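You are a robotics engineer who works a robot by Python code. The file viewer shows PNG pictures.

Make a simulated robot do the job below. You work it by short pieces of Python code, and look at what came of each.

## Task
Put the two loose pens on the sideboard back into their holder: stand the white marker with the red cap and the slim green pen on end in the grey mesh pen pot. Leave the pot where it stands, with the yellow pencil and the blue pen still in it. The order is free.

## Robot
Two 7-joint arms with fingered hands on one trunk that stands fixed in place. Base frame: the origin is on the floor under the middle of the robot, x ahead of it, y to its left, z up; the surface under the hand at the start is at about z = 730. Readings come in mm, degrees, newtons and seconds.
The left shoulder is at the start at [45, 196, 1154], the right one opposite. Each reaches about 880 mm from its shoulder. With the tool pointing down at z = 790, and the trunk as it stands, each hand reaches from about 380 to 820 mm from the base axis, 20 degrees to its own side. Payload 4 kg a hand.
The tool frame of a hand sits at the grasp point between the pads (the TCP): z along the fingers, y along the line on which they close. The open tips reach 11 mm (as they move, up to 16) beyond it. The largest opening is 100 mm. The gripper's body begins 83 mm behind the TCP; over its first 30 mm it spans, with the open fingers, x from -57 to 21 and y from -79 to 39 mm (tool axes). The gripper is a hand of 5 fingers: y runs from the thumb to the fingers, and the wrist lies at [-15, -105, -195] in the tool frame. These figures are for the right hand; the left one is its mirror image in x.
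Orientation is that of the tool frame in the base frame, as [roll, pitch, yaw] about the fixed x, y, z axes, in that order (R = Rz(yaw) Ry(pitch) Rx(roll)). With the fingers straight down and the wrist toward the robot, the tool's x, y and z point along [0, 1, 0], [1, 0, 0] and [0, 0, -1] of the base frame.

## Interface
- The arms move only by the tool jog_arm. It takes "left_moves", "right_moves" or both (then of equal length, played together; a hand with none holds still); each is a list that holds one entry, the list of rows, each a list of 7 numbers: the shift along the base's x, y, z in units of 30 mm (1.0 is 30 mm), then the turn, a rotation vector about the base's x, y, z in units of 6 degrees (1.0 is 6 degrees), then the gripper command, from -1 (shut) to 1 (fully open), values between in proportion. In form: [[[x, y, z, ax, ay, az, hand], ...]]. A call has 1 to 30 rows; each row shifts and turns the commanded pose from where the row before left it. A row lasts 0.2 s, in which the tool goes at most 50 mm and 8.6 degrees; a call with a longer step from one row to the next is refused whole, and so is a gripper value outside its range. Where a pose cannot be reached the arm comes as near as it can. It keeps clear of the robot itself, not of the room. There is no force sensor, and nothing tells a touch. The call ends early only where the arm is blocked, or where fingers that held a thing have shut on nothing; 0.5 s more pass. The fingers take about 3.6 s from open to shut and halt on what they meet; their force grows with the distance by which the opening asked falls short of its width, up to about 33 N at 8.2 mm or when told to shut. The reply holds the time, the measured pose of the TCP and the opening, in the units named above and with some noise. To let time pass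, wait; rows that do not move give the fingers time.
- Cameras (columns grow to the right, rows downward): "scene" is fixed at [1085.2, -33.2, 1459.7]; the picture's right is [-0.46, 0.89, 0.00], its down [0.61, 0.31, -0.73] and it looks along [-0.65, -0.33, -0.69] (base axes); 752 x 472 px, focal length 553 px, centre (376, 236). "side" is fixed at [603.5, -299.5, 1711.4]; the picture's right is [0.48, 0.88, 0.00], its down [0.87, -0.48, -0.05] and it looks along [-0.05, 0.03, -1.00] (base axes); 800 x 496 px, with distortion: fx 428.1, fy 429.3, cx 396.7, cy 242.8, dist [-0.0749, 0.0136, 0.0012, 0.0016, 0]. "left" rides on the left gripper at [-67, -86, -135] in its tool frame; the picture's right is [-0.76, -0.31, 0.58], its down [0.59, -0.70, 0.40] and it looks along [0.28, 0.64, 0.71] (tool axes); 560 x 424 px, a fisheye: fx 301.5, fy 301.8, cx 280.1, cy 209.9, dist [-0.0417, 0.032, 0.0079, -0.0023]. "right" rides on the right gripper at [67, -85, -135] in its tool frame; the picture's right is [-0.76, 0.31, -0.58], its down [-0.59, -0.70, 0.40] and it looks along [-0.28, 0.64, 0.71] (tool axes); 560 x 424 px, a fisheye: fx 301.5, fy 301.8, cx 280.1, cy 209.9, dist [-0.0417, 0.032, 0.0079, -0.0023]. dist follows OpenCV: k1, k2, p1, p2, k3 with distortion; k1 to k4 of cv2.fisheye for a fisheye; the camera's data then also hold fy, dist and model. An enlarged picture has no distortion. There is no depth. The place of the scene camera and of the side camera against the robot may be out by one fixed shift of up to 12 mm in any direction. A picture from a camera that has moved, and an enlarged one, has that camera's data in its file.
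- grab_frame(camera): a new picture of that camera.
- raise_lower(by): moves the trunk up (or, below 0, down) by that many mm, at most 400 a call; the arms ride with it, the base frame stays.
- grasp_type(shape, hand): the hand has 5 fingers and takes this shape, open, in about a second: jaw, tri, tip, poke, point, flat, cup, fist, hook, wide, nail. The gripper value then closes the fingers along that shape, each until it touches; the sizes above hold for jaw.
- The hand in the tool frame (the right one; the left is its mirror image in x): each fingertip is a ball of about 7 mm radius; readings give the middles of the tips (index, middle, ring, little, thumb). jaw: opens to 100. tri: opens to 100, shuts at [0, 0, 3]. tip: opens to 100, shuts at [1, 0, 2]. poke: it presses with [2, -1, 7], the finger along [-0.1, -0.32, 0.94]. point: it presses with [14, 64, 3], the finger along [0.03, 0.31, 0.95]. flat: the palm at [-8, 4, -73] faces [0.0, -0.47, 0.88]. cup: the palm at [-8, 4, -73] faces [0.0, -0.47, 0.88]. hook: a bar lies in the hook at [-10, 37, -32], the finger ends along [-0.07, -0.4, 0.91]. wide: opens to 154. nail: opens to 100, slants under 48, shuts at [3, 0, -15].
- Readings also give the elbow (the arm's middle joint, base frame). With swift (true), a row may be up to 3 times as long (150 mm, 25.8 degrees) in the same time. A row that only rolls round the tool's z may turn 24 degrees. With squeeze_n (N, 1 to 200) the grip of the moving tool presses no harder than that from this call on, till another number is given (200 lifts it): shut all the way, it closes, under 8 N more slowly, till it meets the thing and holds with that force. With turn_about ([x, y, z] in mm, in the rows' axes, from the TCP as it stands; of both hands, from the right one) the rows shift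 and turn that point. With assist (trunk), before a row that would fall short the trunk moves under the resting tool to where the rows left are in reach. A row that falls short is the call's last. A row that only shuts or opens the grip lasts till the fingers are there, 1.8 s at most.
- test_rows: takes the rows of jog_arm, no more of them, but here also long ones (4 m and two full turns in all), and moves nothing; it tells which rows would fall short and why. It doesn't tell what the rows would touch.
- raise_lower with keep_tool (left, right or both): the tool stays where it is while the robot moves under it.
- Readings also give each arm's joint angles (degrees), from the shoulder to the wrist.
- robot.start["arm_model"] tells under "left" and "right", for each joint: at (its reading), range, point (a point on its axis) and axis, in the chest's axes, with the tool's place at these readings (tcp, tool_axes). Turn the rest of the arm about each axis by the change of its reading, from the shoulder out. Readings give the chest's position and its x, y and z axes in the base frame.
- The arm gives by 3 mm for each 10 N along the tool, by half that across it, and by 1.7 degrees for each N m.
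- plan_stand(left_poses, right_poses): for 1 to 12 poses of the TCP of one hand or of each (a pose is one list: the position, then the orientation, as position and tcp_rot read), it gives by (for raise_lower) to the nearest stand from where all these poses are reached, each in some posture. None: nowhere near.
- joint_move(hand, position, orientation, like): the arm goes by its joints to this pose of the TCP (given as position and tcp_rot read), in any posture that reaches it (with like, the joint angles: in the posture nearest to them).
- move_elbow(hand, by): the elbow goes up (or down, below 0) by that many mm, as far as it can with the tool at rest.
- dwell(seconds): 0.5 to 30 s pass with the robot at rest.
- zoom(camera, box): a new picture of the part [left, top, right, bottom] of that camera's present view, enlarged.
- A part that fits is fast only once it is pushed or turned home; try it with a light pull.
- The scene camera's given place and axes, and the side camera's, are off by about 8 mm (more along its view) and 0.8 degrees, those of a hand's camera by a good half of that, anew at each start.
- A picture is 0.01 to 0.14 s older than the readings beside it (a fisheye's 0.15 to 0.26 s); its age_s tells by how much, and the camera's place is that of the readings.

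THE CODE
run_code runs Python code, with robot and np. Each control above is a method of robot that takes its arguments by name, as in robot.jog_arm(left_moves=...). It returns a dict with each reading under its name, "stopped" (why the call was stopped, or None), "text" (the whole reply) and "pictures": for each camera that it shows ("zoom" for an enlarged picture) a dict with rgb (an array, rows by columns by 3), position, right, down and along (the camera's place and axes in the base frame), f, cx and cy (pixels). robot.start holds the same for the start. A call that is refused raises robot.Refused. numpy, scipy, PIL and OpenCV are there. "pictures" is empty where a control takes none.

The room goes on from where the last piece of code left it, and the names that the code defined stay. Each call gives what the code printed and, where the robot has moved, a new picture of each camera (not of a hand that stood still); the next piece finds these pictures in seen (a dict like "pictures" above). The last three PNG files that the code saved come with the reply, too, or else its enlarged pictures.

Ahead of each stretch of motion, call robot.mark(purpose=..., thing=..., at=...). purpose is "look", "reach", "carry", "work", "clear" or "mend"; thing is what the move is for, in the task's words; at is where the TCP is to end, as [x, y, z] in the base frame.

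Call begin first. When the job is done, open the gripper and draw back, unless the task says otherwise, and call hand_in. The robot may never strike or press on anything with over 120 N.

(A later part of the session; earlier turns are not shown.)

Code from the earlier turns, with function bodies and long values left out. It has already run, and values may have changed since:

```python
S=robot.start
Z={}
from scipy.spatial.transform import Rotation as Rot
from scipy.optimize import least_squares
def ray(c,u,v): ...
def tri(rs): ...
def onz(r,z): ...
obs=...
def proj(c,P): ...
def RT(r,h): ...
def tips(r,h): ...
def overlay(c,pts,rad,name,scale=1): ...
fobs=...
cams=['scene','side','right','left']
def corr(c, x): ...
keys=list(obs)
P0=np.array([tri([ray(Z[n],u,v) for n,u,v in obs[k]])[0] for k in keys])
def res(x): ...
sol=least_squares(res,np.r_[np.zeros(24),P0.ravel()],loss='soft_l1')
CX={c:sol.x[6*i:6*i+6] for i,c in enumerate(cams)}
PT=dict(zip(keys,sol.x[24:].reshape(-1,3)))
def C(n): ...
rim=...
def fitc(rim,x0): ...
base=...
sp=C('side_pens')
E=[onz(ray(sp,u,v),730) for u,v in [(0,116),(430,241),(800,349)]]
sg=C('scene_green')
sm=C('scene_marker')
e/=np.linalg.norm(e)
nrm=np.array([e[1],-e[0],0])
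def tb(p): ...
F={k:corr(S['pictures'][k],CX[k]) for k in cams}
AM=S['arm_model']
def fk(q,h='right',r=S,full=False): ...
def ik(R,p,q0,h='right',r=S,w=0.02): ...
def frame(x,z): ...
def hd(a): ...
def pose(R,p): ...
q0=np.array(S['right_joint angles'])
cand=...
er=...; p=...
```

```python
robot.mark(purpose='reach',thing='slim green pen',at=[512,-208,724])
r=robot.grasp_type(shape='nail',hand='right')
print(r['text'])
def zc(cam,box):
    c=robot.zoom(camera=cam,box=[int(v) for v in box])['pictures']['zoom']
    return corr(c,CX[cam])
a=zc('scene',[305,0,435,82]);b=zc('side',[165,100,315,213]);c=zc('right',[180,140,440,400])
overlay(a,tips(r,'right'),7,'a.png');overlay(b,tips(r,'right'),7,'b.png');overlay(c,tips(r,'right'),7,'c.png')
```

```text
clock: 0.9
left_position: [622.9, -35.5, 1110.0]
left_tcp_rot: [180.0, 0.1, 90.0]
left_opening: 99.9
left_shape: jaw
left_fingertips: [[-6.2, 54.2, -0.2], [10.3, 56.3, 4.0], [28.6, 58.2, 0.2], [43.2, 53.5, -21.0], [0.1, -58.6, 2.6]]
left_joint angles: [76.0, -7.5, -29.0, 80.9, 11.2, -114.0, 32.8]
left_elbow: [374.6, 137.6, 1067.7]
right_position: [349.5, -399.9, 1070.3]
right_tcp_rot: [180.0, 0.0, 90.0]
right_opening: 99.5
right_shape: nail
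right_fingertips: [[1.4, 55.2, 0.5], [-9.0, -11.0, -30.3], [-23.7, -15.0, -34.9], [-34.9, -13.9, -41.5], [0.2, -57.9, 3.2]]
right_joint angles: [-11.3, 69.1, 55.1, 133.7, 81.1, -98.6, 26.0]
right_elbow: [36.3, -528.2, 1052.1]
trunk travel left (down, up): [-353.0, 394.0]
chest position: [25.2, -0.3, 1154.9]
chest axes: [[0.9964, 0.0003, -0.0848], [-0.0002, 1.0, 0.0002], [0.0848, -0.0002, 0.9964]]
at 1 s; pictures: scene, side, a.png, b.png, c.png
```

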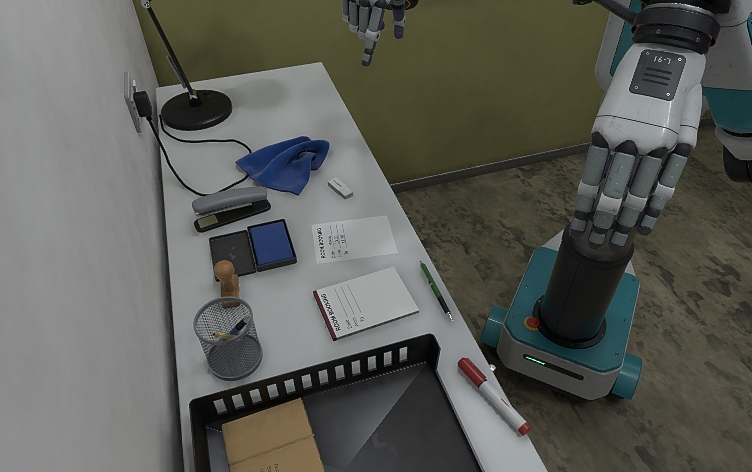

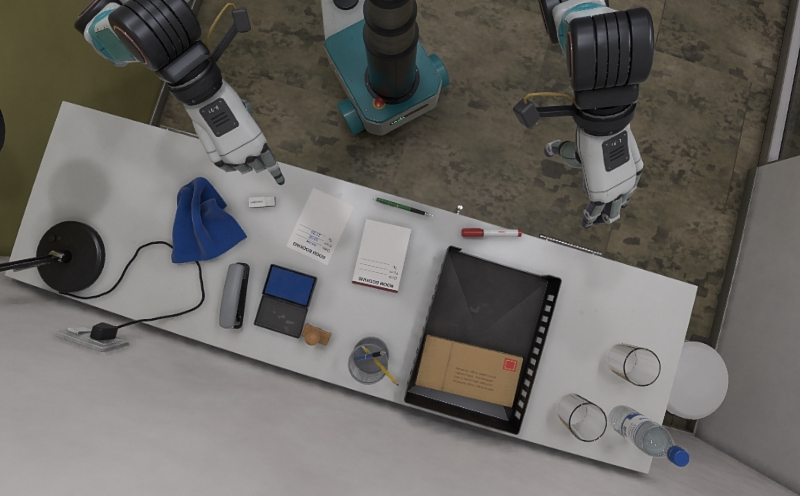

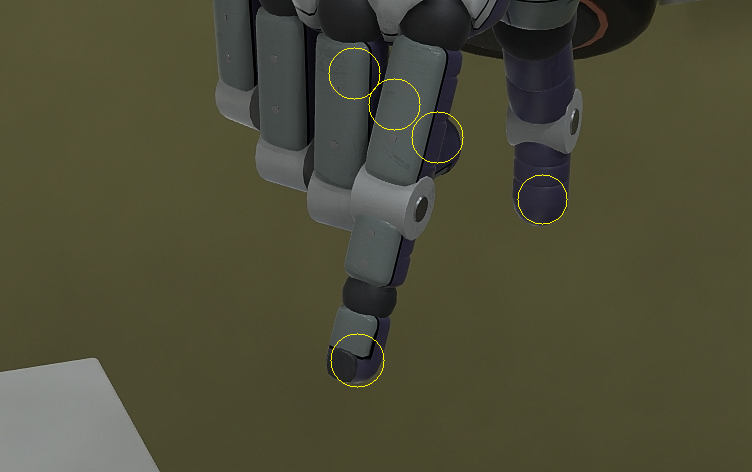

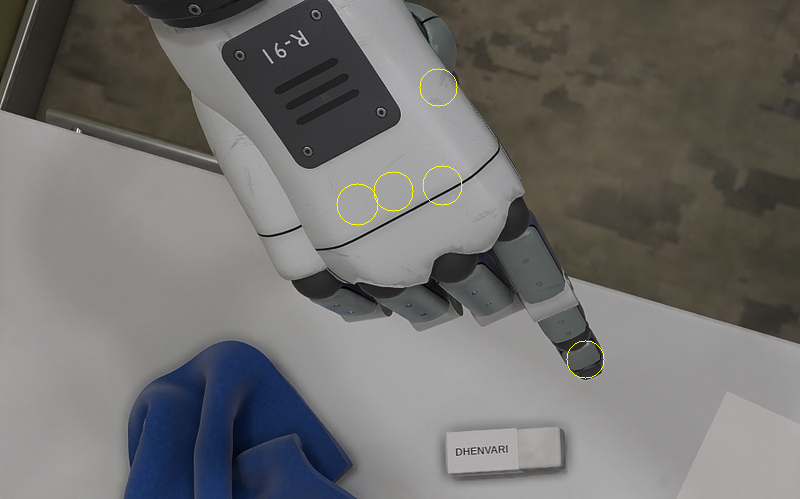

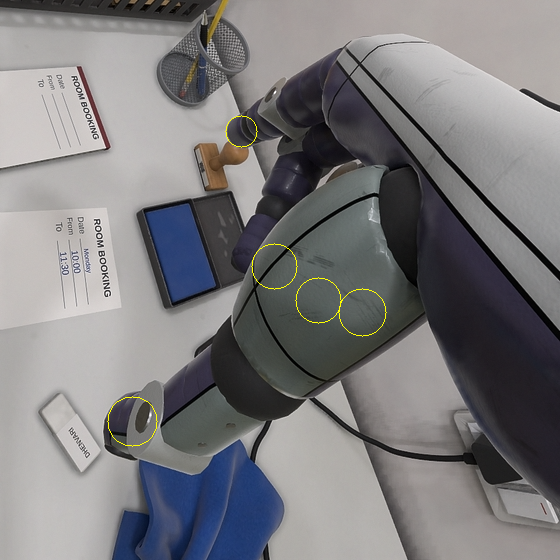

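```python
import warnings;warnings.filterwarnings('ignore')
from math import comb
cmdR,cmdp=RT(r,'right')
def bez(P,u):
    n=len(P)-1;return sum(comb(n,i)*u**i*(1-u)**(n-i)*np.array(P[i],float) for i in range(n+1))
def path(R0,p0,R1,p1,via=(),vmax=42,wmax=7.5,ru=(0,1),ease=True,nmin=1):
    P=[p0]+list(via)+[p1];rv=Rot.from_matrix(R1@R0.T).as_rotvec()
    U=np.linspace(0,1,401);pp=np.array([bez(P,u) for u in U])
    a=np.clip((U-ru[0])/(ru[1]-ru[0]),0,1)
    c=np.r_[0,np.cumsum(np.maximum(np.linalg.norm(np.diff(pp,axis=0),axis=1)/vmax,np.diff(a)*np.degrees(np.linalg.norm(rv))/wmax)+1e-9)]
    n=nmin
    while True:
        w=np.array([min(1,(i+1)/2.5,(n-i)/3.0) for i in range(n)]) if ease else np.ones(n)
        if w.sum()>=c[-1]: break
        n+=1
    us=np.interp(np.cumsum(w)/w.sum()*c[-1],c,U)
    return [(Rot.from_rotvec(rv*np.interp(u,U,a)).as_matrix()@R0,bez(P,u)) for u in us]
def torows(poses,g,R0=None,p0=None):
    R0=cmdR if R0 is None else R0;p0=cmdp if p0 is None else p0;rows=[]
    for i,(R,p) in enumerate(poses):
        gi=g[i] if hasattr(g,'__len__') else g
        rows.append([float(v) for v in np.r_[(p-p0)/30,np.degrees(Rot.from_matrix(R@R0.T).as_rotvec())/6,gi]]);R0,p0=R,p
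    return rows
def show(r):
    print('stopped',r['stopped'],'clock',r['clock'])
    for k in('right_position','right_tcp_rot','right_opening','right_fingertips','right_joint angles','right_elbow','chest position'): print(k,r[k])
def go(poses,g,**kw):
    global cmdR,cmdp,r
    r=robot.jog_arm(right_moves=[torows(poses,g)],**kw)
    cmdR,cmdp=poses[-1]
    Rm,pm=RT(r,'right')
    show(r);print('err',pm-cmdp,np.degrees(Rot.from_matrix(Rm@cmdR.T).as_rotvec()))
    if r['stopped']: print(r['text'])
    return r
def gv(o): return o/50-1
mc=onz(ray(sp,447,325),739.4);me=onz(ray(sp,716,325.3),739.2);md=(me-mc);print(mc,me,np.linalg.norm(md));md[2]=0;md/=np.linalg.norm(md)
mg=me-26*md;print(mg,tb(mg),np.degrees(np.arctan2(md[1],md[0])))
th=np.radians(15);up=np.array([0,0,1.])
Rm_=frame(md*np.cos(th)-up*np.sin(th),-up*np.cos(th)-md*np.sin(th))
pin=np.array([2,0,-13.])
pg=mg-Rm_@pin;ph=pg+[0,0,38]
P1=path(cmdR,cmdp,Rm_,ph,via=[[430,-290,900],[630,-75,840]])
print(len(P1),pg)
print(robot.test_rows(right_moves=[torows(P1+[(Rm_,pg)],gv(29))])['text'])
q=q0
for R,p in P1+[(Rm_,pg)]:
    q,er=ik(R,p,q);print(p,tb(p)[:2],q,round(er,1),fk(q,full=True)[2][5])
```

```text
[ 604.86 -142.33  739.4 ] [670.81 -21.15 739.2 ] 137.9621069120227
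[658.38 -43.98 739.2 ] [360.13   9.13 739.2 ] 61.44404279208246
16 [655.85 -48.64 727.16]
every row is in reach
right fingertips at the last pose, as now bent (base frame): [[705.0, -74.0, 728.0], [646.0, -44.0, 759.0], [636.0, -54.0, 768.0], [633.0, -62.0, 778.0], [605.0, -22.0, 725.0]]
[ 355.55 -391.74 1058.13] [-99.97  39.88] [-12.21  69.47  52.59 135.12  78.73 -96.55  28.29] 0.0 [ 250.47 -404.25 1253.32]
[ 368.74 -374.5  1035.02] [-78.45  37.07] [-13.85  71.5   46.83 137.36  73.91 -92.1   33.71] 0.0 [ 264.04 -382.11 1230.66]
[ 386.96 -351.55 1008.33] [-49.34  33.78] [-15.86  77.45  38.5  138.91  68.01 -85.21  42.85] 0.0 [ 282.88 -353.09 1204.46]
[ 406.7  -327.42  983.87] [-18.3   30.75] [-21.1   88.94  32.31 138.98  62.85 -75.72  55.79] 0.0 [ 303.42 -322.97 1180.38]
[ 427.65 -302.41  961.35] [14.2  27.95] [-31.21 102.43  32.78 137.58  57.99 -68.03  70.41] 0.0 [ 325.35 -292.04 1158.15]
[ 449.52 -276.78  940.48] [47.8  25.37] [-40.75 113.73  35.97 134.8   54.3  -65.12  82.59] 0.0 [ 348.38 -260.49 1137.49]
[ 472.13 -250.69  920.99] [82.23 22.98] [-48.4  123.29  39.35 130.78  52.61 -64.75  91.51] 0.0 [ 372.31 -228.5  1118.1 ]
[ 495.3 -224.3  902.6] [117.28  20.78] [-54.48 131.74  42.31 125.64  52.67 -65.27  97.59] 0.0 [ 397.   -196.15 1099.72]
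[ 518.89 -197.73  885.03] [152.75  18.75] [-59.51 139.41  44.79 119.5   53.96 -65.98 101.41] 0.0 [ 422.34 -163.52 1082.05]
[ 542.78 -171.1   867.97] [188.49  16.89] [-63.89 146.54  46.85 112.39  56.03 -66.66 103.41] 0.0 [ 448.22 -130.67 1064.78]
[ 566.85 -144.52  851.06] [224.3   15.19] [-66.   147.    48.91 109.14  56.48 -65.61 102.43] 29.6 [ 462.06 -127.58 1062.2 ]
[ 590.91 -118.17  833.8 ] [259.95  13.66] [-66.   147.    48.76 107.46  56.99 -62.95 102.57] 67.7 [ 470.42 -131.72 1062.94]
[614.7  -92.38 815.35] [295.01  12.32] [-66.   147.    48.5  106.15  57.37 -60.71 103.22] 106.8 [ 476.78 -135.57 1062.91]
[637.46 -67.97 794.01] [328.37  11.23] [-66.   147.    47.98 105.18  57.68 -58.88 104.45] 147.3 [ 481.29 -139.6  1061.37]
[650.79 -53.88 776.14] [347.76  10.73] [-66.   147.    47.3  104.76  57.89 -57.92 105.82] 175.1 [ 482.92 -142.94 1058.45]
[655.85 -48.64 765.16] [355.04  10.62] [-66.   147.    46.74 104.66  58.01 -57.56 106.78] 188.9 [ 483.01 -145.1  1055.8 ]
[655.85 -48.64 727.16] [355.04  10.62] [-66.   147.    43.23 105.15  56.01 -54.02 109.42] 208.3 [ 477.86 -156.44 1038.55]
at 1 s; pictures: scene, side
```

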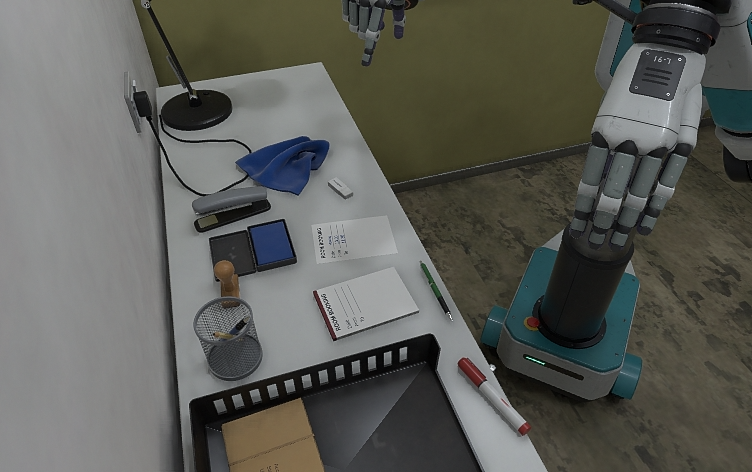

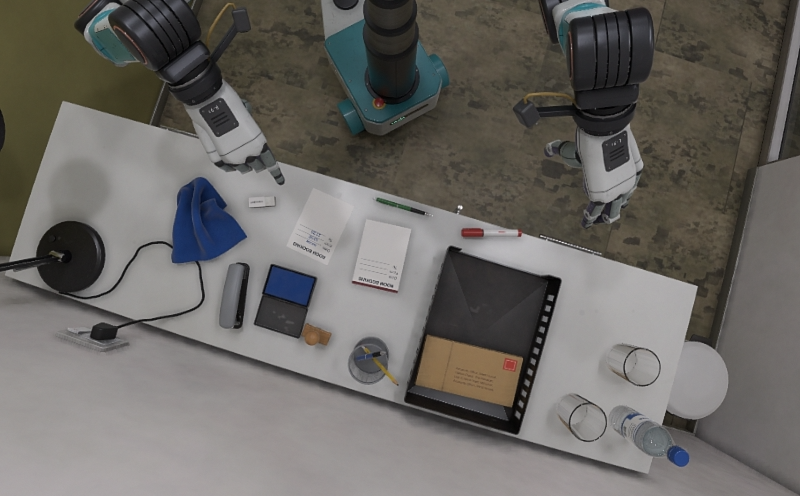

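```python
P1=path(cmdR,cmdp,Rm_,ph,via=[[450,-300,880],[620,-85,825]])
def handR(head,pitch,roll=0):
    z=hd(head)*np.cos(np.radians(pitch))-up*np.sin(np.radians(pitch));x=up*np.cos(np.radians(pitch))+hd(head)*np.sin(np.radians(pitch))
    return Rot.from_rotvec(hd(head)*np.radians(roll)).as_matrix()@frame(x,z)
for head in(-10,10,25):
    Rp=handR(head,30)
    T=P1+[(Rm_,pg),(Rm_,pg+[0,0,40])]+path(Rm_,pg+[0,0,40],Rp,np.array([805,-462,960.]),via=[[620,-100,860],[700,-400,1000]],vmax=100,wmax=20,ease=False)+[(Rp,np.array([800,-462,855.]))]
    print(head,len(T),robot.test_rows(right_moves=[torows(T,gv(29))])['text'])
    print(ik(Rp,T[-1][1],np.array([40,20,0,55,50,-30,30.])))
```

```text
-10 25 every row is in reach
right fingertips at the last pose, as now bent (base frame): [[791.0, -516.0, 857.0], [772.0, -446.0, 863.0], [761.0, -440.0, 853.0], [750.0, -439.0, 847.0], [813.0, -405.0, 854.0]]
(array([ 60.2 ,  18.  , -21.44,  32.96, -34.47, -49.28, 145.1 ]), np.float64(0.04528917441471437))
10 25 every row is in reach
right fingertips at the last pose, as now bent (base frame): [[811.0, -516.0, 857.0], [769.0, -457.0, 863.0], [756.0, -455.0, 853.0], [745.0, -458.0, 847.0], [793.0, -405.0, 854.0]]
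(array([ 53.04,  10.16,  22.79,  45.3 , -25.63, -27.97,  87.46]), np.float64(0.03467477171705557))
25 25 every row is in reach
right fingertips at the last pose, as now bent (base frame): [[824.0, -512.0, 857.0], [768.0, -465.0, 863.0], [756.0, -467.0, 852.0], [746.0, -472.0, 846.0], [778.0, -409.0, 854.0]]
(array([ 52.87,  19.41,  12.8 ,  40.85,  17.28, -26.07,  55.22]), np.float64(0.013776075394782919))
at 1 s; pictures: scene, side
```

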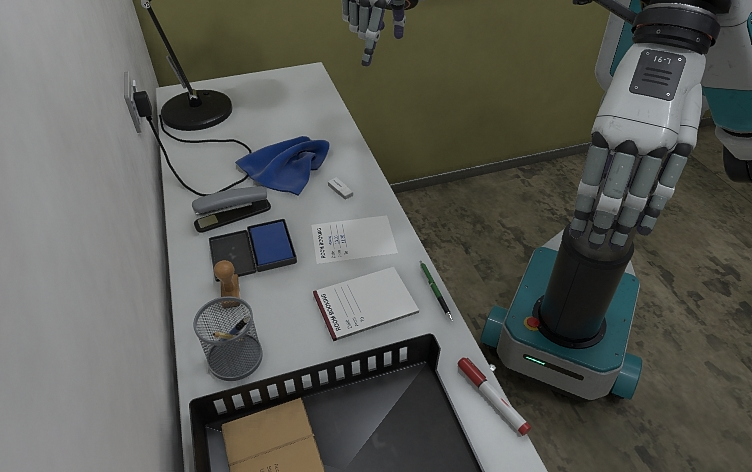

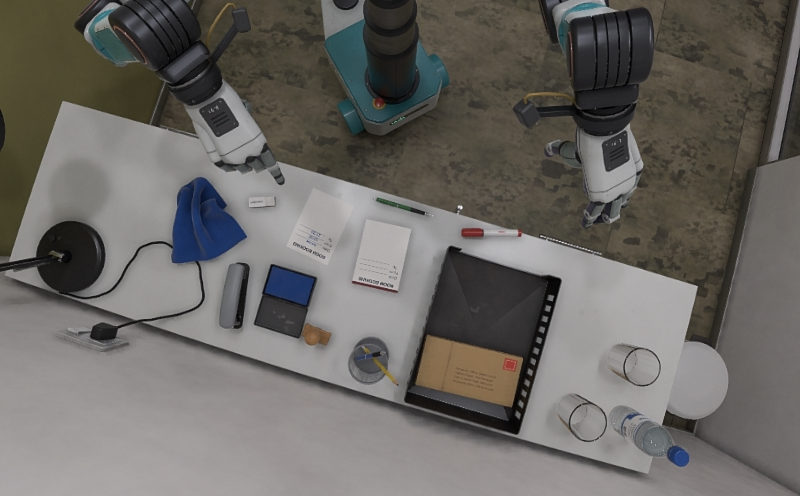

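```python
robot.mark(purpose='reach',thing='white marker with the red cap',at=[float(v) for v in pg])
n=len(P1)
g=[gv(np.interp(i+1,[0,n-2],[100,29])) for i in range(n)]
go(P1,g)
def zat(cam,P,w):
    c=robot.grab_frame(camera=cam)['pictures'][cam];c=corr(c,CX[cam]);H,W=c['rgb'].shape[:2]
    u,v=proj(c,P)[0];h=w*H/W if cam in('scene','side') else w
    l=np.clip(u-w/2,0,W-w);t=np.clip(v-h/2,0,H-h)
    return zc(cam,[l,t,l+w,t+h])
mid=tips(r,'right')[[0,4]].mean(0);print(mid,tips(r,'right'))
a=zat('scene',(mid+mg)/2,140);b=zat('left',(mid+mg)/2,100);c=zat('right',(mid+mg)/2,220)
overlay(a,tips(r,'right')[[0,4]],7,'a.png');overlay(b,tips(r,'right')[[0,4]],7,'b.png');overlay(c,list(tips(r,'right')[[0,4]])+[mg,me,mc],7,'c.png')
```

```text
stopped None clock 3.6
right_position [549.8, -174.9, 853.5]
right_tcp_rot [-179.2, 8.6, 73.9]
right_opening 42.7
right_fingertips [[1.7, 27.0, -15.1], [-9.1, -12.3, -32.7], [-24.1, -17.3, -41.6], [-34.7, -16.0, -49.0], [1.5, -28.6, -13.1]]
right_joint angles [-66.8, 146.7, 47.5, 109.9, 54.4, -66.4, 102.9]
right_elbow [332.4, -368.8, 1228.6]
chest position [24.0, -0.5, 1155.6]
err [-106.05 -126.26   88.34] [ 6.23 -1.71 12.28]
[ 550.24 -171.19  867.21] [[ 577.02 -178.72  867.8 ]
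 [ 537.29 -175.54  887.36]
 [ 528.86 -187.15  898.47]
 [ 527.61 -196.55  907.35]
 [ 523.47 -163.66  866.62]]
at 4 s; pictures: scene, right, side, a.png, b.png, c.png
```

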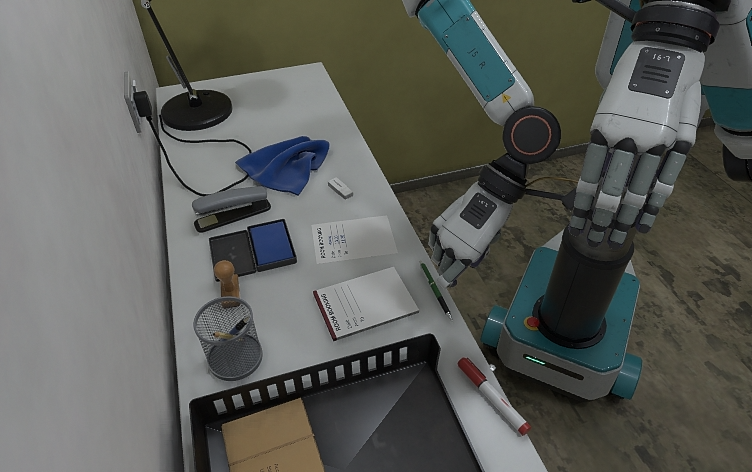

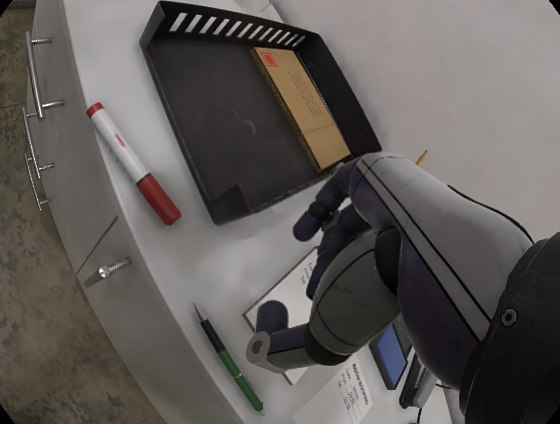

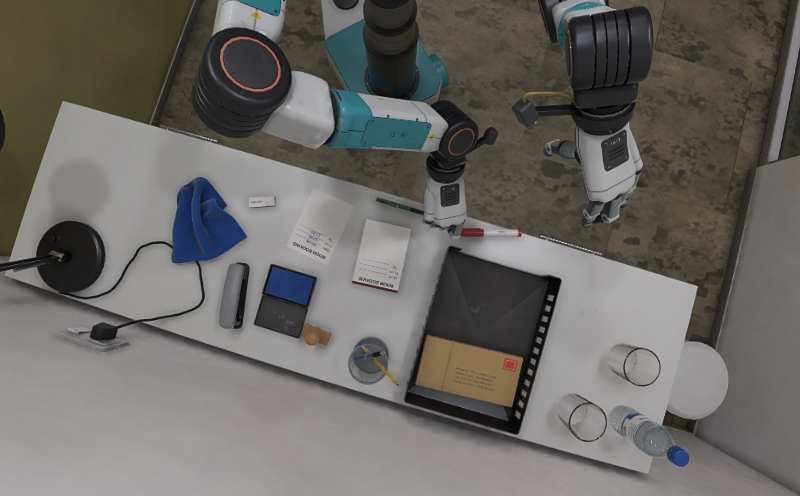

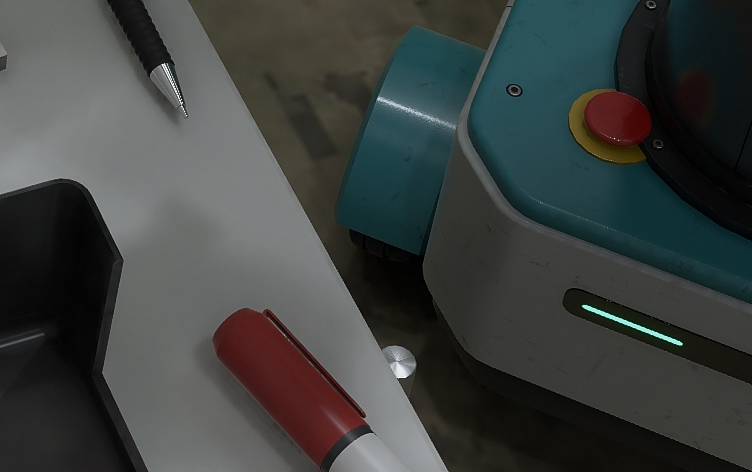

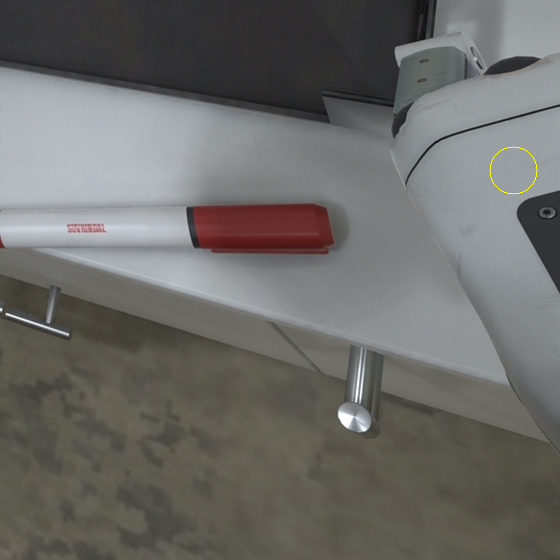

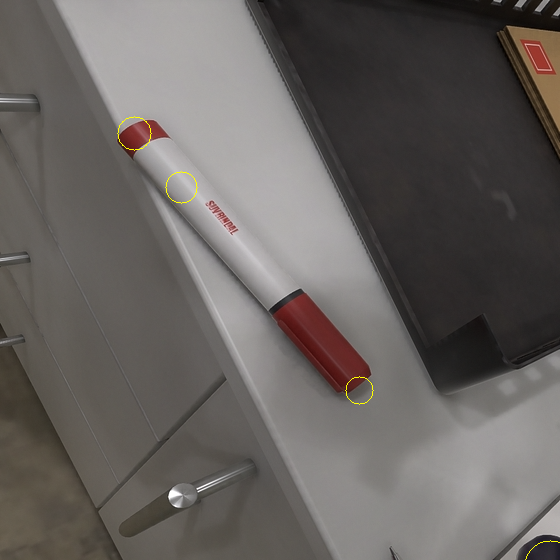

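```python
print(r['text'])
cmdR,cmdp=RT(r,'right')
for R,p in P1: print(p)
P2=path(cmdR,cmdp,Rm_,ph,via=[[630,-78,815]])
print(robot.test_rows(right_moves=[torows(P2+[(Rm_,pg)],gv(29))])['text'])
```

```text
clock: 3.6
left_position: [623.0, -37.5, 1112.7]
left_tcp_rot: [180.0, 0.1, 90.0]
left_opening: 99.9
left_shape: jaw
left_fingertips: [[-6.2, 54.2, -0.2], [10.3, 56.3, 4.0], [28.6, 58.2, 0.2], [43.2, 53.5, -21.0], [0.1, -58.6, 2.6]]
left_joint angles: [76.0, -7.4, -29.0, 80.9, 11.2, -114.0, 32.8]
left_elbow: [376.6, 136.7, 1070.4]
right_position: [549.8, -174.9, 853.5]
right_tcp_rot: [-179.2, 8.6, 73.9]
right_opening: 42.7
right_shape: nail
right_fingertips: [[1.7, 27.0, -15.1], [-9.1, -12.3, -32.7], [-24.1, -17.3, -41.6], [-34.7, -16.0, -49.0], [1.5, -28.6, -13.1]]
right_joint angles: [-66.8, 146.7, 47.5, 109.9, 54.4, -66.4, 102.9]
right_elbow: [332.4, -368.8, 1228.6]
right hand out of reach, approached as far as the arm can: row 11 (row 11: joint 1, 2 at its end (1 is at the shoulder); short by 28.0 mm and 2.0 degrees)
right joints allow a turn about the tool's z of: [0.0, -50.0]
trunk travel left (down, up): [-353.0, 394.0]
chest position: [24.0, -0.5, 1155.6]
chest axes: [[0.9965, -0.0017, -0.0841], [0.0018, 1.0, 0.0001], [0.0841, -0.0002, 0.9965]]
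[ 356.34 -393.03 1057.74]
[ 370.7  -378.23 1033.63]
[ 389.76 -357.92 1005.4 ]
[ 409.85 -335.91  979.24]
[ 430.77 -312.46  955.04]
[ 452.34 -287.85  932.64]
[ 474.43 -262.28  911.86]
[ 496.91 -235.96  892.5 ]
[ 519.68 -209.04  874.33]
[ 542.67 -181.68  857.12]
[ 565.8  -154.04  840.55]
[ 588.99 -126.3   824.24]
[612.11 -98.73 807.53]
[634.87 -71.97 789.14]
[649.33 -55.57 774.31]
[655.85 -48.64 765.16]
right hand would fall short: row 1, 2, 3, 4, 5, 6, 7, 8 (row 1: joint 1, 2 at its end (1 is at the shoulder); short by 14.0 mm and 1.0 degrees; another posture of the arm reaches the last pose; with assist the robot looks for a place from which the rows are in reach)
right fingertips at the last pose, as now bent (base frame): [[683.0, -55.0, 741.0], [646.0, -42.0, 761.0], [635.0, -51.0, 774.0], [633.0, -58.0, 783.0], [634.0, -31.0, 740.0]]
at 4 s; pictures: scene, side
```

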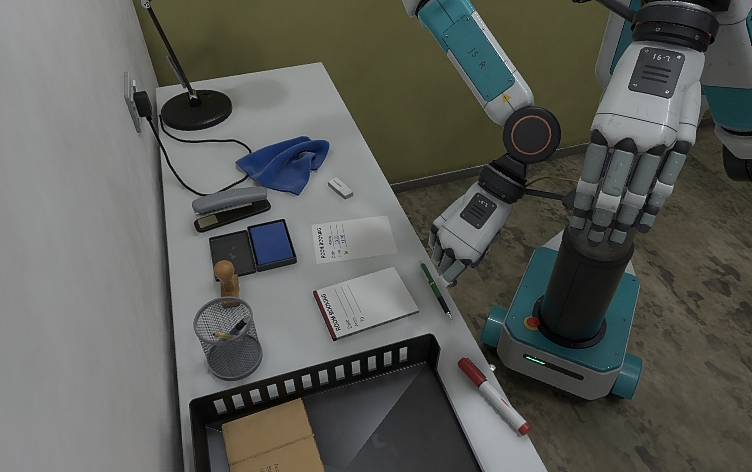

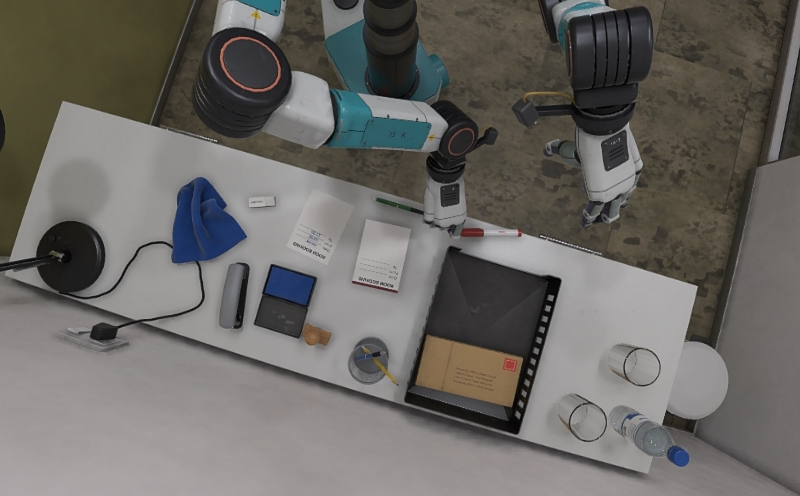

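```python
qn=np.array(r['right_joint angles'])
def lin(qa,qb,n=21):
    return [fk(qa+(qb-qa)*u,r=r,full=True) for u in np.linspace(0,1,n)]
def dev(L):
    a,b=L[0][1],L[-1][1];d=b-a
    ds=[np.linalg.norm(p-(a+d*np.clip((p-a)@d/(d@d+1e-9),0,1))) for _,p,_ in L]
    return max(ds),min(a[2],b[2])-min(p[2] for _,p,_ in L),sum(np.linalg.norm(L[i+1][1]-L[i][1]) for i in range(len(L)-1))
Rb=cmdR
for B in([640,-70,860],[550,-175,860],[500,-280,870],[470,-330,880],[450,-380,880],[430,-330,950],[400,-400,900],[480,-430,880]):
    for seed in([20,10,0,100,0,-90,50],[30,30,-30,100,20,-90,70],[45,45,-55,100,30,-80,80],[80,45,-95,100,40,-70,90]):
        q,er=ik(Rb,np.array(B,float),np.array(seed,float),r=r)
        L=lin(qn,q);print(B,q.round(0),round(er,1),np.array(dev(L)).round(0),L[-1][2][3].round(0))
```

```text
[640, -70, 860] [ 47.  -3. -26.  82. -13. -98.  34.] 0.0 [ 541.  149. 1470.] [ 294. -168.  920.]
[640, -70, 860] [ 58.  11. -48.  82.  10. -98.  52.] 0.0 [ 516.  137. 1393.] [ 327. -240.  964.]
[640, -70, 860] [ 68.  18. -66.  82.  25. -94.  65.] 0.0 [ 501.  133. 1354.] [ 348. -274. 1014.]
[640, -70, 860] [ 87.  21. -95.  82.  47. -83.  81.] 0.0 [ 483.  140. 1314.] [ 372. -289. 1108.]
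[550, -175, 860] [  34.   13.  -22.  110.   -5. -107.   30.] 0.0 [ 466.   76. 1102.] [ 230. -261.  872.]
[550, -175, 860] [  45.   30.  -43.  110.   15. -105.   53.] 0.0 [ 448.   62. 1044.] [ 260. -353.  936.]
[550, -175, 860] [ 59.  39. -62. 110.  28. -99.  67.] 0.0 [ 443.   57. 1027.] [ 281. -393. 1001.]
[550, -175, 860] [ 87.  43. -97. 110.  43. -86.  86.] 0.0 [ 442.   66. 1034.] [ 311. -410. 1114.]
[500, -280, 870] [  25.   26.  -10.  122.    7. -107.   26.] 0.0 [314.  17. 858.] [ 176. -342.  872.]
[500, -280, 870] [  35.   48.  -31.  122.   25. -100.   51.] 0.0 [292.   6. 796.] [ 186. -441.  957.]
[500, -280, 870] [ 52.  59. -55. 122.  34. -92.  65.] 0.0 [298.   3. 806.] [ 200. -478. 1032.]
[500, -280, 870] [ 86.  63. -96. 122.  42. -81.  79.] 0.0 [324.  16. 881.] [ 221. -490. 1125.]
[470, -330, 880] [  19.   32.   -1.  126.   14. -106.   24.] 0.0 [240.   0. 748.] [ 143. -376.  878.]
[470, -330, 880] [ 27.  58. -23. 126.  31. -95.  51.] 0.0 [211.   0. 667.] [ 140. -481.  986.]
[470, -330, 880] [ 48.  71. -52. 126.  39. -85.  64.] 0.0 [227.   0. 702.] [ 150. -512. 1067.]
[470, -330, 880] [ 86.  74. -95. 126.  42. -77.  74.] 0.0 [270.   0. 819.] [ 164. -519. 1133.]
[450, -380, 880] [  13.   35.    9.  127.   20. -102.   20.] 0.0 [187.   0. 677.] [ 110. -399.  884.]
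[450, -380, 880] [ 14.  67. -12. 127.  37. -86.  50.] 0.0 [142.   0. 554.] [  94. -510. 1021.]
[450, -380, 880] [ 45.  81. -52. 127.  42. -75.  63.] 0.0 [178.   0. 639.] [ 106. -532. 1109.]
[450, -380, 880] [ 84.  83. -94. 127.  43. -71.  68.] 0.0 [234.   0. 787.] [ 113. -534. 1139.]
[430, -330, 950] [  24.   46.   -3.  136.   31. -115.   37.] 0.0 [183.   0. 634.] [ 151. -443.  939.]
[430, -330, 950] [  28.   62.  -14.  136.   41. -105.   51.] 0.0 [164.   0. 585.] [ 137. -495. 1010.]
[430, -330, 950] [ 53.  77. -46. 136.  49. -92.  65.] 0.0 [180.   0. 622.] [ 129. -526. 1104.]
[430, -330, 950] [ 91.  80. -88. 136.  52. -85.  70.] 0.0 [228.   0. 751.] [ 129. -530. 1150.]
[400, -400, 900] [   6.   36.   20.  134.   25. -106.   17.] 0.0 [145.   0. 602.] [  75. -406.  882.]
[400, -400, 900] [ -2.  53.  16. 134.  35. -96.  33.] 0.0 [118.   0. 506.] [  48. -475.  952.]
[400, -400, 900] [ 47.  94. -56. 134.  45. -68.  66.] 0.0 [145.   0. 582.] [  55. -541. 1166.]
[400, -400, 900] [ 83.  94. -91. 134.  45. -70.  64.] 0.0 [201.   0. 742.] [  51. -541. 1152.]
[480, -430, 880] [ 16.  38.  11. 116.  23. -97.  14.] 0.0 [183.   0. 709.] [ 124. -411.  897.]
[480, -430, 880] [ 15.  67. -10. 116.  40. -80.  42.] 0.0 [132.   0. 575.] [  97. -512. 1026.]
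[480, -430, 880] [ 46.  82. -51. 116.  46. -68.  55.] 0.0 [167.   0. 657.] [ 105. -533. 1113.]
[480, -430, 880] [ 85.  83. -93. 116.  47. -64.  59.] 0.0 [224.   0. 808.] [ 110. -534. 1141.]
at 4 s; pictures: none, as the robot has not moved
```

```python
def sim(q,R0,p0,poses,sub=3,pr=True):
    lo,hi=np.array(AM['right']['range']).T
    for R,p in poses:
        rv=Rot.from_matrix(R@R0.T).as_rotvec();qa=q
        for k in range(1,sub+1):
            q,er=ik(Rot.from_rotvec(rv*k/sub).as_matrix()@R0,p0+(p-p0)*k/sub,q,r=r)
        R0,p0=R,p
        J=fk(q,r=r,full=True)[2]
        if pr: print(p.round(0),q.round(0),round(er,1),'dq',abs(q-qa).max().round(0),'elb',J[3].round(0),'wr',J[5].round(0))
    return q
B=np.array([465,-365,880.])
qB,er=ik(Rb,B,np.array([22,48,-10,125,25,-98,38.]),r=r)
L=lin(qn,qB,13);print(qB,dev(L))
for R,p,J in L: print(p.round(0),tb(p).round(0),R[:,2],J[3].round(0),J[5].round(0))
P2=path(Rb,B,Rm_,ph,via=[[560,-200,870],[640,-65,830]])
q=sim(qB,Rb,B,P2+[(Rm_,pg)])
Rp=handR(5,30)
T=[(Rm_,pg+[0,0,40])]+path(Rm_,pg+[0,0,40],Rp,np.array([805,-462,960.]),via=[[620,-100,860],[700,-400,1000]])+[(Rp,np.array([800,-462,855.]))]
print();q=sim(q,Rm_,pg,T)
```

```text
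[ 16.12  50.43  -5.29 125.03  28.24 -96.31  37.04] (np.float64(182.07058974569816), np.float64(0.0), np.float64(639.3629685218565))
[ 549. -176.  853.] [190.  25. 853.] [-0.06 -0.14 -0.99] [ 333. -367. 1229.] [ 455. -134. 1050.]
[ 562. -263.  894.] [137.  95. 894.] [-0.01 -0.24 -0.97] [ 298. -408. 1250.] [ 460. -194. 1079.]
[ 558. -341.  930.] [ 79. 148. 930.] [ 0.01 -0.32 -0.95] [ 257. -445. 1261.] [ 455. -251. 1105.]
[ 540. -409.  956.] [ 18. 182. 956.] [-0.   -0.37 -0.93] [ 213. -477. 1261.] [ 441. -301. 1124.]
[ 513. -463.  970.] [-39. 202. 970.] [-0.03 -0.4  -0.92] [ 170. -502. 1249.] [ 422. -344. 1134.]
[ 484. -502.  972.] [-88. 208. 972.] [-0.06 -0.4  -0.91] [ 131. -522. 1226.] [ 400. -378. 1136.]
[ 456. -525.  963.] [-123.  205.  963.] [-0.09 -0.38 -0.92] [  98. -534. 1194.] [ 380. -401. 1131.]
[ 435. -532.  945.] [-143.  195.  945.] [-0.12 -0.35 -0.93] [  74. -540. 1154.] [ 364. -414. 1119.]
[ 423. -524.  924.] [-146.  181.  924.] [-0.13 -0.31 -0.94] [  60. -538. 1109.] [ 354. -415. 1105.]
[ 421. -501.  903.] [-132.  164.  903.] [-0.13 -0.26 -0.96] [  58. -528. 1063.] [ 350. -406. 1090.]
[ 429. -466.  886.] [-101.  144.  886.] [-0.12 -0.21 -0.97] [  67. -512. 1018.] [ 353. -387. 1079.]
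[ 444. -420.  877.] [-57. 123. 877.] [-0.1  -0.17 -0.98] [  87. -489.  977.] [ 361. -359. 1074.]
[ 465. -365.  880.] [ -4.  99. 880.] [-0.05 -0.14 -0.99] [ 116. -459.  944.] [ 371. -323. 1076.]
[ 473. -351.  879.] [ 19.  49.  -9. 124.  26. -98.  38.] 0.0 dq 3.0 elb [ 130. -451.  938.] wr [ 379. -308. 1075.]
[ 488. -324.  877.] [  25.   44.  -15.  123.   22. -101.   39.] 0.0 dq 6.0 elb [ 156. -431.  929.] wr [ 395. -278. 1073.]
[ 508. -290.  873.] [  30.   39.  -21.  120.   17. -104.   41.] 0.0 dq 6.0 elb [ 187. -405.  920.] wr [ 416. -242. 1069.]
[ 528. -257.  868.] [  35.   34.  -26.  116.   13. -106.   42.] 0.0 dq 5.0 elb [ 214. -376.  915.] wr [ 437. -205. 1064.]
[ 547. -223.  862.] [  39.   28.  -31.  111.    8. -107.   44.] 0.0 dq 5.0 elb [ 238. -347.  913.] wr [ 458. -168. 1058.]
[ 567. -190.  855.] [  42.   23.  -35.  105.    5. -107.   45.] 0.0 dq 6.0 elb [ 259. -316.  913.] wr [ 479. -132. 1050.]
[ 586. -157.  845.] [  45.   18.  -38.   97.    2. -106.   47.] 0.0 dq 7.0 elb [ 276. -285.  917.] wr [ 500.  -95. 1040.]
[ 606. -125.  833.] [  48.   13.  -41.   89.   -1. -104.   50.] 0.0 dq 8.0 elb [ 292. -253.  922.] wr [ 521.  -60. 1028.]
[624. -95. 818.] [  51.    7.  -43.   79.   -3. -101.   52.] 0.0 dq 10.0 elb [ 304. -220.  931.] wr [ 542.  -25. 1012.]
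[642. -67. 796.] [ 53.   2. -45.  68.  -6. -97.  55.] 0.0 dq 12.0 elb [ 315. -185.  942.] wr [563.   8. 990.]
[652. -53. 777.] [ 55.  -2. -45.  58.  -7. -93.  58.] 0.0 dq 9.0 elb [ 319. -162.  951.] wr [576.  27. 970.]
[656. -49. 765.] [ 56.  -4. -46.  54.  -8. -91.  60.] 0.0 dq 5.0 elb [ 321. -151.  956.] wr [581.  33. 957.]
[656. -49. 727.] [ 55.  -6. -47.  47.  -8. -85.  62.] 0.0 dq 7.0 elb [ 317. -142.  952.] wr [581.  33. 919.]

[656. -49. 767.] [ 56.  -4. -46.  54.  -8. -91.  59.] 0.0 dq 7.0 elb [ 321. -151.  956.] wr [581.  33. 959.]
[653. -54. 776.] [ 54.  -2. -45.  59.  -8. -93.  61.] 0.0 dq 6.0 elb [ 317. -164.  948.] wr [573.  25. 968.]
[649. -70. 796.] [ 52.   2. -43.  69.  -9. -96.  64.] 0.0 dq 9.0 elb [ 309. -186.  935.] wr [559.   4. 984.]
[647. -97. 820.] [ 49.   6. -40.  78. -10. -98.  67.] 0.0 dq 9.0 elb [ 299. -214.  925.] wr [ 545.  -27. 1005.]
[ 650. -130.  845.] [ 47.  10. -37.  85. -10. -98.  70.] 0.0 dq 7.0 elb [ 291. -239.  919.] wr [ 535.  -64. 1023.]
[ 655. -165.  867.] [ 46.  14. -33.  90. -10. -97.  72.] 0.0 dq 5.0 elb [ 284. -261.  917.] wr [ 530. -101. 1039.]
[ 663. -201.  888.] [ 45.  17. -29.  93.  -9. -95.  74.] 0.0 dq 4.0 elb [ 279. -281.  917.] wr [ 528. -138. 1053.]
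[ 673. -237.  906.] [ 45.  19. -25.  94.  -8. -92.  76.] 0.0 dq 4.0 elb [ 274. -297.  919.] wr [ 529. -174. 1064.]
[ 685. -273.  923.] [ 44.  21. -21.  94.  -7. -89.  78.] 0.0 dq 4.0 elb [ 271. -311.  923.] wr [ 533. -209. 1072.]
[ 699. -309.  938.] [ 45.  23. -17.  92.  -6. -84.  81.] 0.0 dq 4.0 elb [ 270. -322.  927.] wr [ 539. -244. 1078.]
[ 715. -345.  951.] [ 45.  24. -14.  88.  -6. -79.  84.] 0.0 dq 5.0 elb [ 272. -329.  933.] wr [ 548. -278. 1081.]
[ 734. -381.  960.] [ 47.  24. -11.  83.  -6. -73.  87.] 0.0 dq 6.0 elb [ 276. -334.  941.] wr [ 561. -310. 1080.]
[ 756. -415.  966.] [ 49.  24.  -8.  76.  -8. -66.  92.] 0.0 dq 7.0 elb [ 285. -333.  950.] wr [ 578. -339. 1074.]
[ 780. -442.  966.] [ 52.  23.  -6.  67. -11. -58.  98.] 0.0 dq 9.0 elb [ 297. -328.  962.] wr [ 597. -360. 1063.]
[ 796. -456.  963.] [ 55.  22.  -6.  59. -14. -52. 104.] 0.0 dq 7.0 elb [ 308. -322.  973.] wr [ 612. -369. 1051.]
[ 805. -462.  960.] [ 56.  21.  -5.  55. -17. -49. 107.] 0.0 dq 4.0 elb [ 313. -318.  979.] wr [ 620. -373. 1044.]
[ 800. -462.  855.] [ 53.  19.  -5.  43. -26. -36. 119.] 0.0 dq 13.0 elb [ 304. -307.  958.] wr [ 615. -373.  939.]
at 4 s; pictures: none, as the robot has not moved
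```

```python
robot.mark(purpose='mend',thing='white marker with the red cap',at=[float(v) for v in B])
ps=pose(Rb,B)
r=robot.joint_move(hand='right',position=ps[:3],orientation=ps[3:],like=[float(v) for v in qB])
print(r['text'])
cmdR,cmdp=RT(r,'right')
P2=path(cmdR,cmdp,Rm_,ph,via=[[535,-205,830],[635,-70,805]])
print(robot.test_rows(right_moves=[torows(P2+[(Rm_,pg)],gv(29))])['text'])
q=sim(np.array(r['right_joint angles']),cmdR,cmdp,P2+[(Rm_,pg)])
```

```text
clock: 7.4
left_position: [624.7, -38.1, 1110.7]
left_tcp_rot: [180.0, 0.1, 90.0]
left_opening: 99.9
left_shape: jaw
left_fingertips: [[-6.2, 54.2, -0.2], [10.3, 56.3, 4.0], [28.6, 58.2, 0.2], [43.2, 53.5, -21.0], [0.1, -58.6, 2.6]]
left_joint angles: [75.9, -7.5, -29.0, 81.0, 11.2, -114.0, 32.8]
left_elbow: [374.5, 135.6, 1068.4]
right_position: [465.9, -365.7, 878.1]
right_tcp_rot: [-179.1, 8.7, 73.9]
right_opening: 43.3
right_shape: nail
right_fingertips: [[2.0, 28.8, -14.0], [-8.4, -10.7, -32.2], [-24.2, -17.4, -41.0], [-34.7, -16.0, -49.0], [0.9, -29.4, -13.3]]
right_joint angles: [15.6, 50.2, -4.7, 125.3, 28.1, -96.6, 36.7]
right_elbow: [114.0, -459.2, 943.4]
trunk travel left (down, up): [-353.0, 394.0]
chest position: [25.8, -1.3, 1156.1]
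chest axes: [[0.9964, 0.0, -0.0847], [0.0, 1.0, 0.0003], [0.0847, -0.0002, 0.9964]]
every row is in reach
right fingertips at the last pose, as now bent (base frame): [[683.0, -57.0, 742.0], [645.0, -42.0, 762.0], [634.0, -51.0, 775.0], [631.0, -58.0, 785.0], [631.0, -30.0, 741.0]]
[ 472. -352.  874.] [ 18.  48.  -8. 125.  26. -98.  38.] 0.0 dq 3.0 elb [ 127. -450.  936.] wr [ 378. -308. 1071.]
[ 484. -325.  866.] [  22.   44.  -14.  123.   21. -100.   39.] 0.0 dq 6.0 elb [ 149. -432.  924.] wr [ 391. -279. 1063.]
[ 500. -292.  857.] [  27.   39.  -20.  121.   16. -103.   41.] 0.0 dq 6.0 elb [ 174. -406.  913.] wr [ 409. -243. 1053.]
[ 518. -259.  848.] [  31.   34.  -26.  117.   11. -104.   43.] 0.0 dq 5.0 elb [ 198. -379.  905.] wr [ 427. -207. 1044.]
[ 536. -226.  839.] [  35.   29.  -30.  112.    7. -105.   44.] 0.0 dq 5.0 elb [ 220. -350.  900.] wr [ 447. -171. 1035.]
[ 554. -194.  830.] [  38.   24.  -34.  106.    3. -105.   46.] 0.0 dq 6.0 elb [ 241. -321.  899.] wr [ 467. -136. 1025.]
[ 574. -163.  821.] [  41.   19.  -37.   99.   -0. -104.   48.] 0.0 dq 7.0 elb [ 259. -290.  901.] wr [ 488. -101. 1016.]
[ 594. -132.  811.] [  44.   14.  -40.   91.   -3. -103.   50.] 0.0 dq 8.0 elb [ 277. -259.  907.] wr [ 510.  -66. 1006.]
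[ 615. -102.  800.] [  47.    8.  -42.   82.   -5. -101.   52.] 0.0 dq 10.0 elb [ 293. -226.  917.] wr [533. -32. 994.]
[636. -73. 787.] [ 51.   2. -43.  70.  -7. -97.  55.] 0.0 dq 12.0 elb [ 308. -190.  931.] wr [557.   2. 980.]
[650. -55. 774.] [ 53.  -2. -44.  60.  -8. -94.  57.] 0.0 dq 10.0 elb [ 317. -164.  945.] wr [573.  24. 967.]
[656. -49. 765.] [ 55.  -4. -45.  54.  -9. -91.  59.] 0.0 dq 6.0 elb [ 320. -150.  953.] wr [581.  33. 957.]
[656. -49. 727.] [ 54.  -6. -45.  48. -10. -86.  62.] 0.0 dq 7.0 elb [ 316. -141.  949.] wr [581.  33. 919.]
at 7 s; pictures: scene, right, side
```

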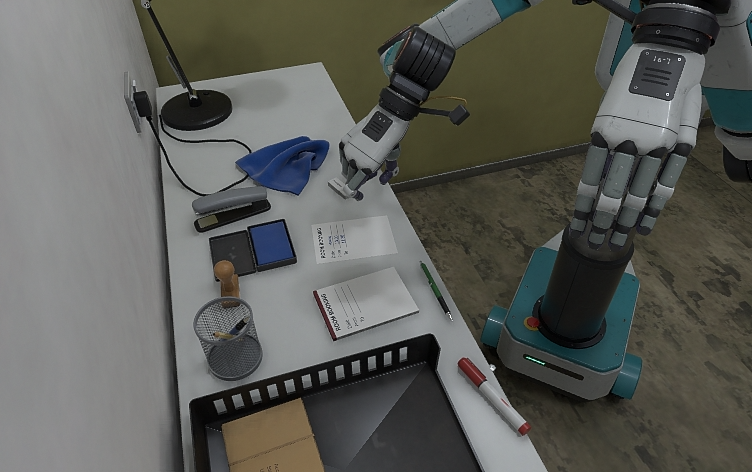

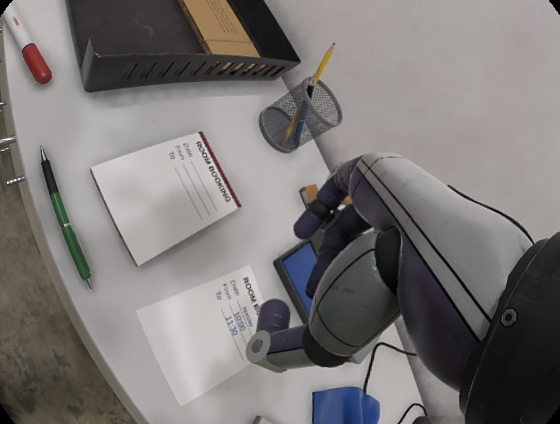

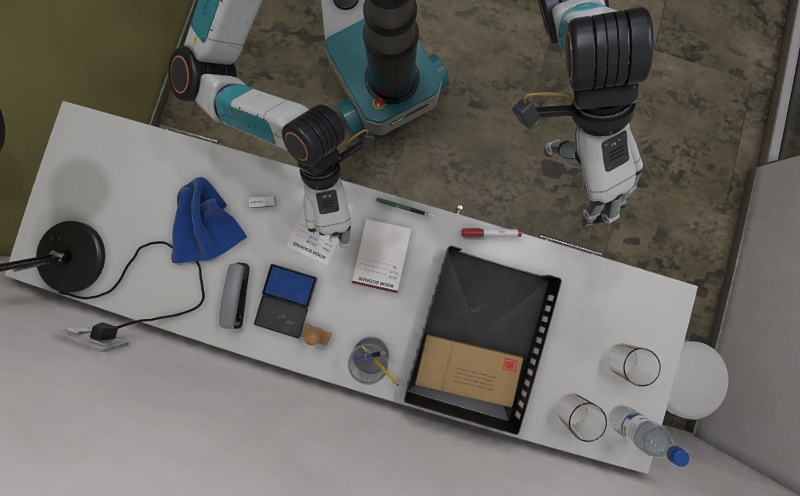

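```python
Z2={}
Z2['pot']=zc('right',[245,35,365,160]);Z2['green']=zc('right',[0,135,160,300])
robot.mark(purpose='reach',thing='white marker with the red cap',at=[float(v) for v in pg])
go(P2,gv(29))
if 'out of reach' in r['text']: print(r['text'])
mid=tips(r,'right')[[0,4]].mean(0);print(mid,tips(r,'right'))
a=zat('scene',(mid+mg)/2,140);b=zat('side',(mid+mg)/2,134);c=zat('right',(mid+mg)/2,220)
overlay(a,tips(r,'right')[[0,4]],7,'a.png');overlay(b,tips(r,'right')[[0,4]],7,'b.png');overlay(c,list(tips(r,'right')[[0,4]])+[mg,me,mc],7,'c.png')
```

```text
stopped None clock 10.3
right_position [654.9, -48.1, 767.1]
right_tcp_rot [179.8, 15.0, 61.4]
right_opening 29.1
right_fingertips [[1.3, 21.4, -14.4], [-8.3, -12.1, -32.0], [-24.2, -17.4, -41.0], [-33.8, -15.9, -48.0], [2.0, -22.1, -14.7]]
right_joint angles [56.1, -2.8, -48.2, 55.1, -5.5, -92.2, 60.8]
right_elbow [325.7, -155.7, 955.3]
chest position [25.9, -0.9, 1155.8]
err [-0.95  0.54  1.94] [-0.09 -0.17  0.01]
[657.11 -43.2  780.73] [[676.04 -53.93 780.74]
 [644.3  -42.03 800.12]
 [633.38 -50.92 812.91]
 [631.1  -58.18 822.16]
 [638.19 -32.48 780.71]]
at 10 s; pictures: scene, right, side, a.png, b.png, c.png
```

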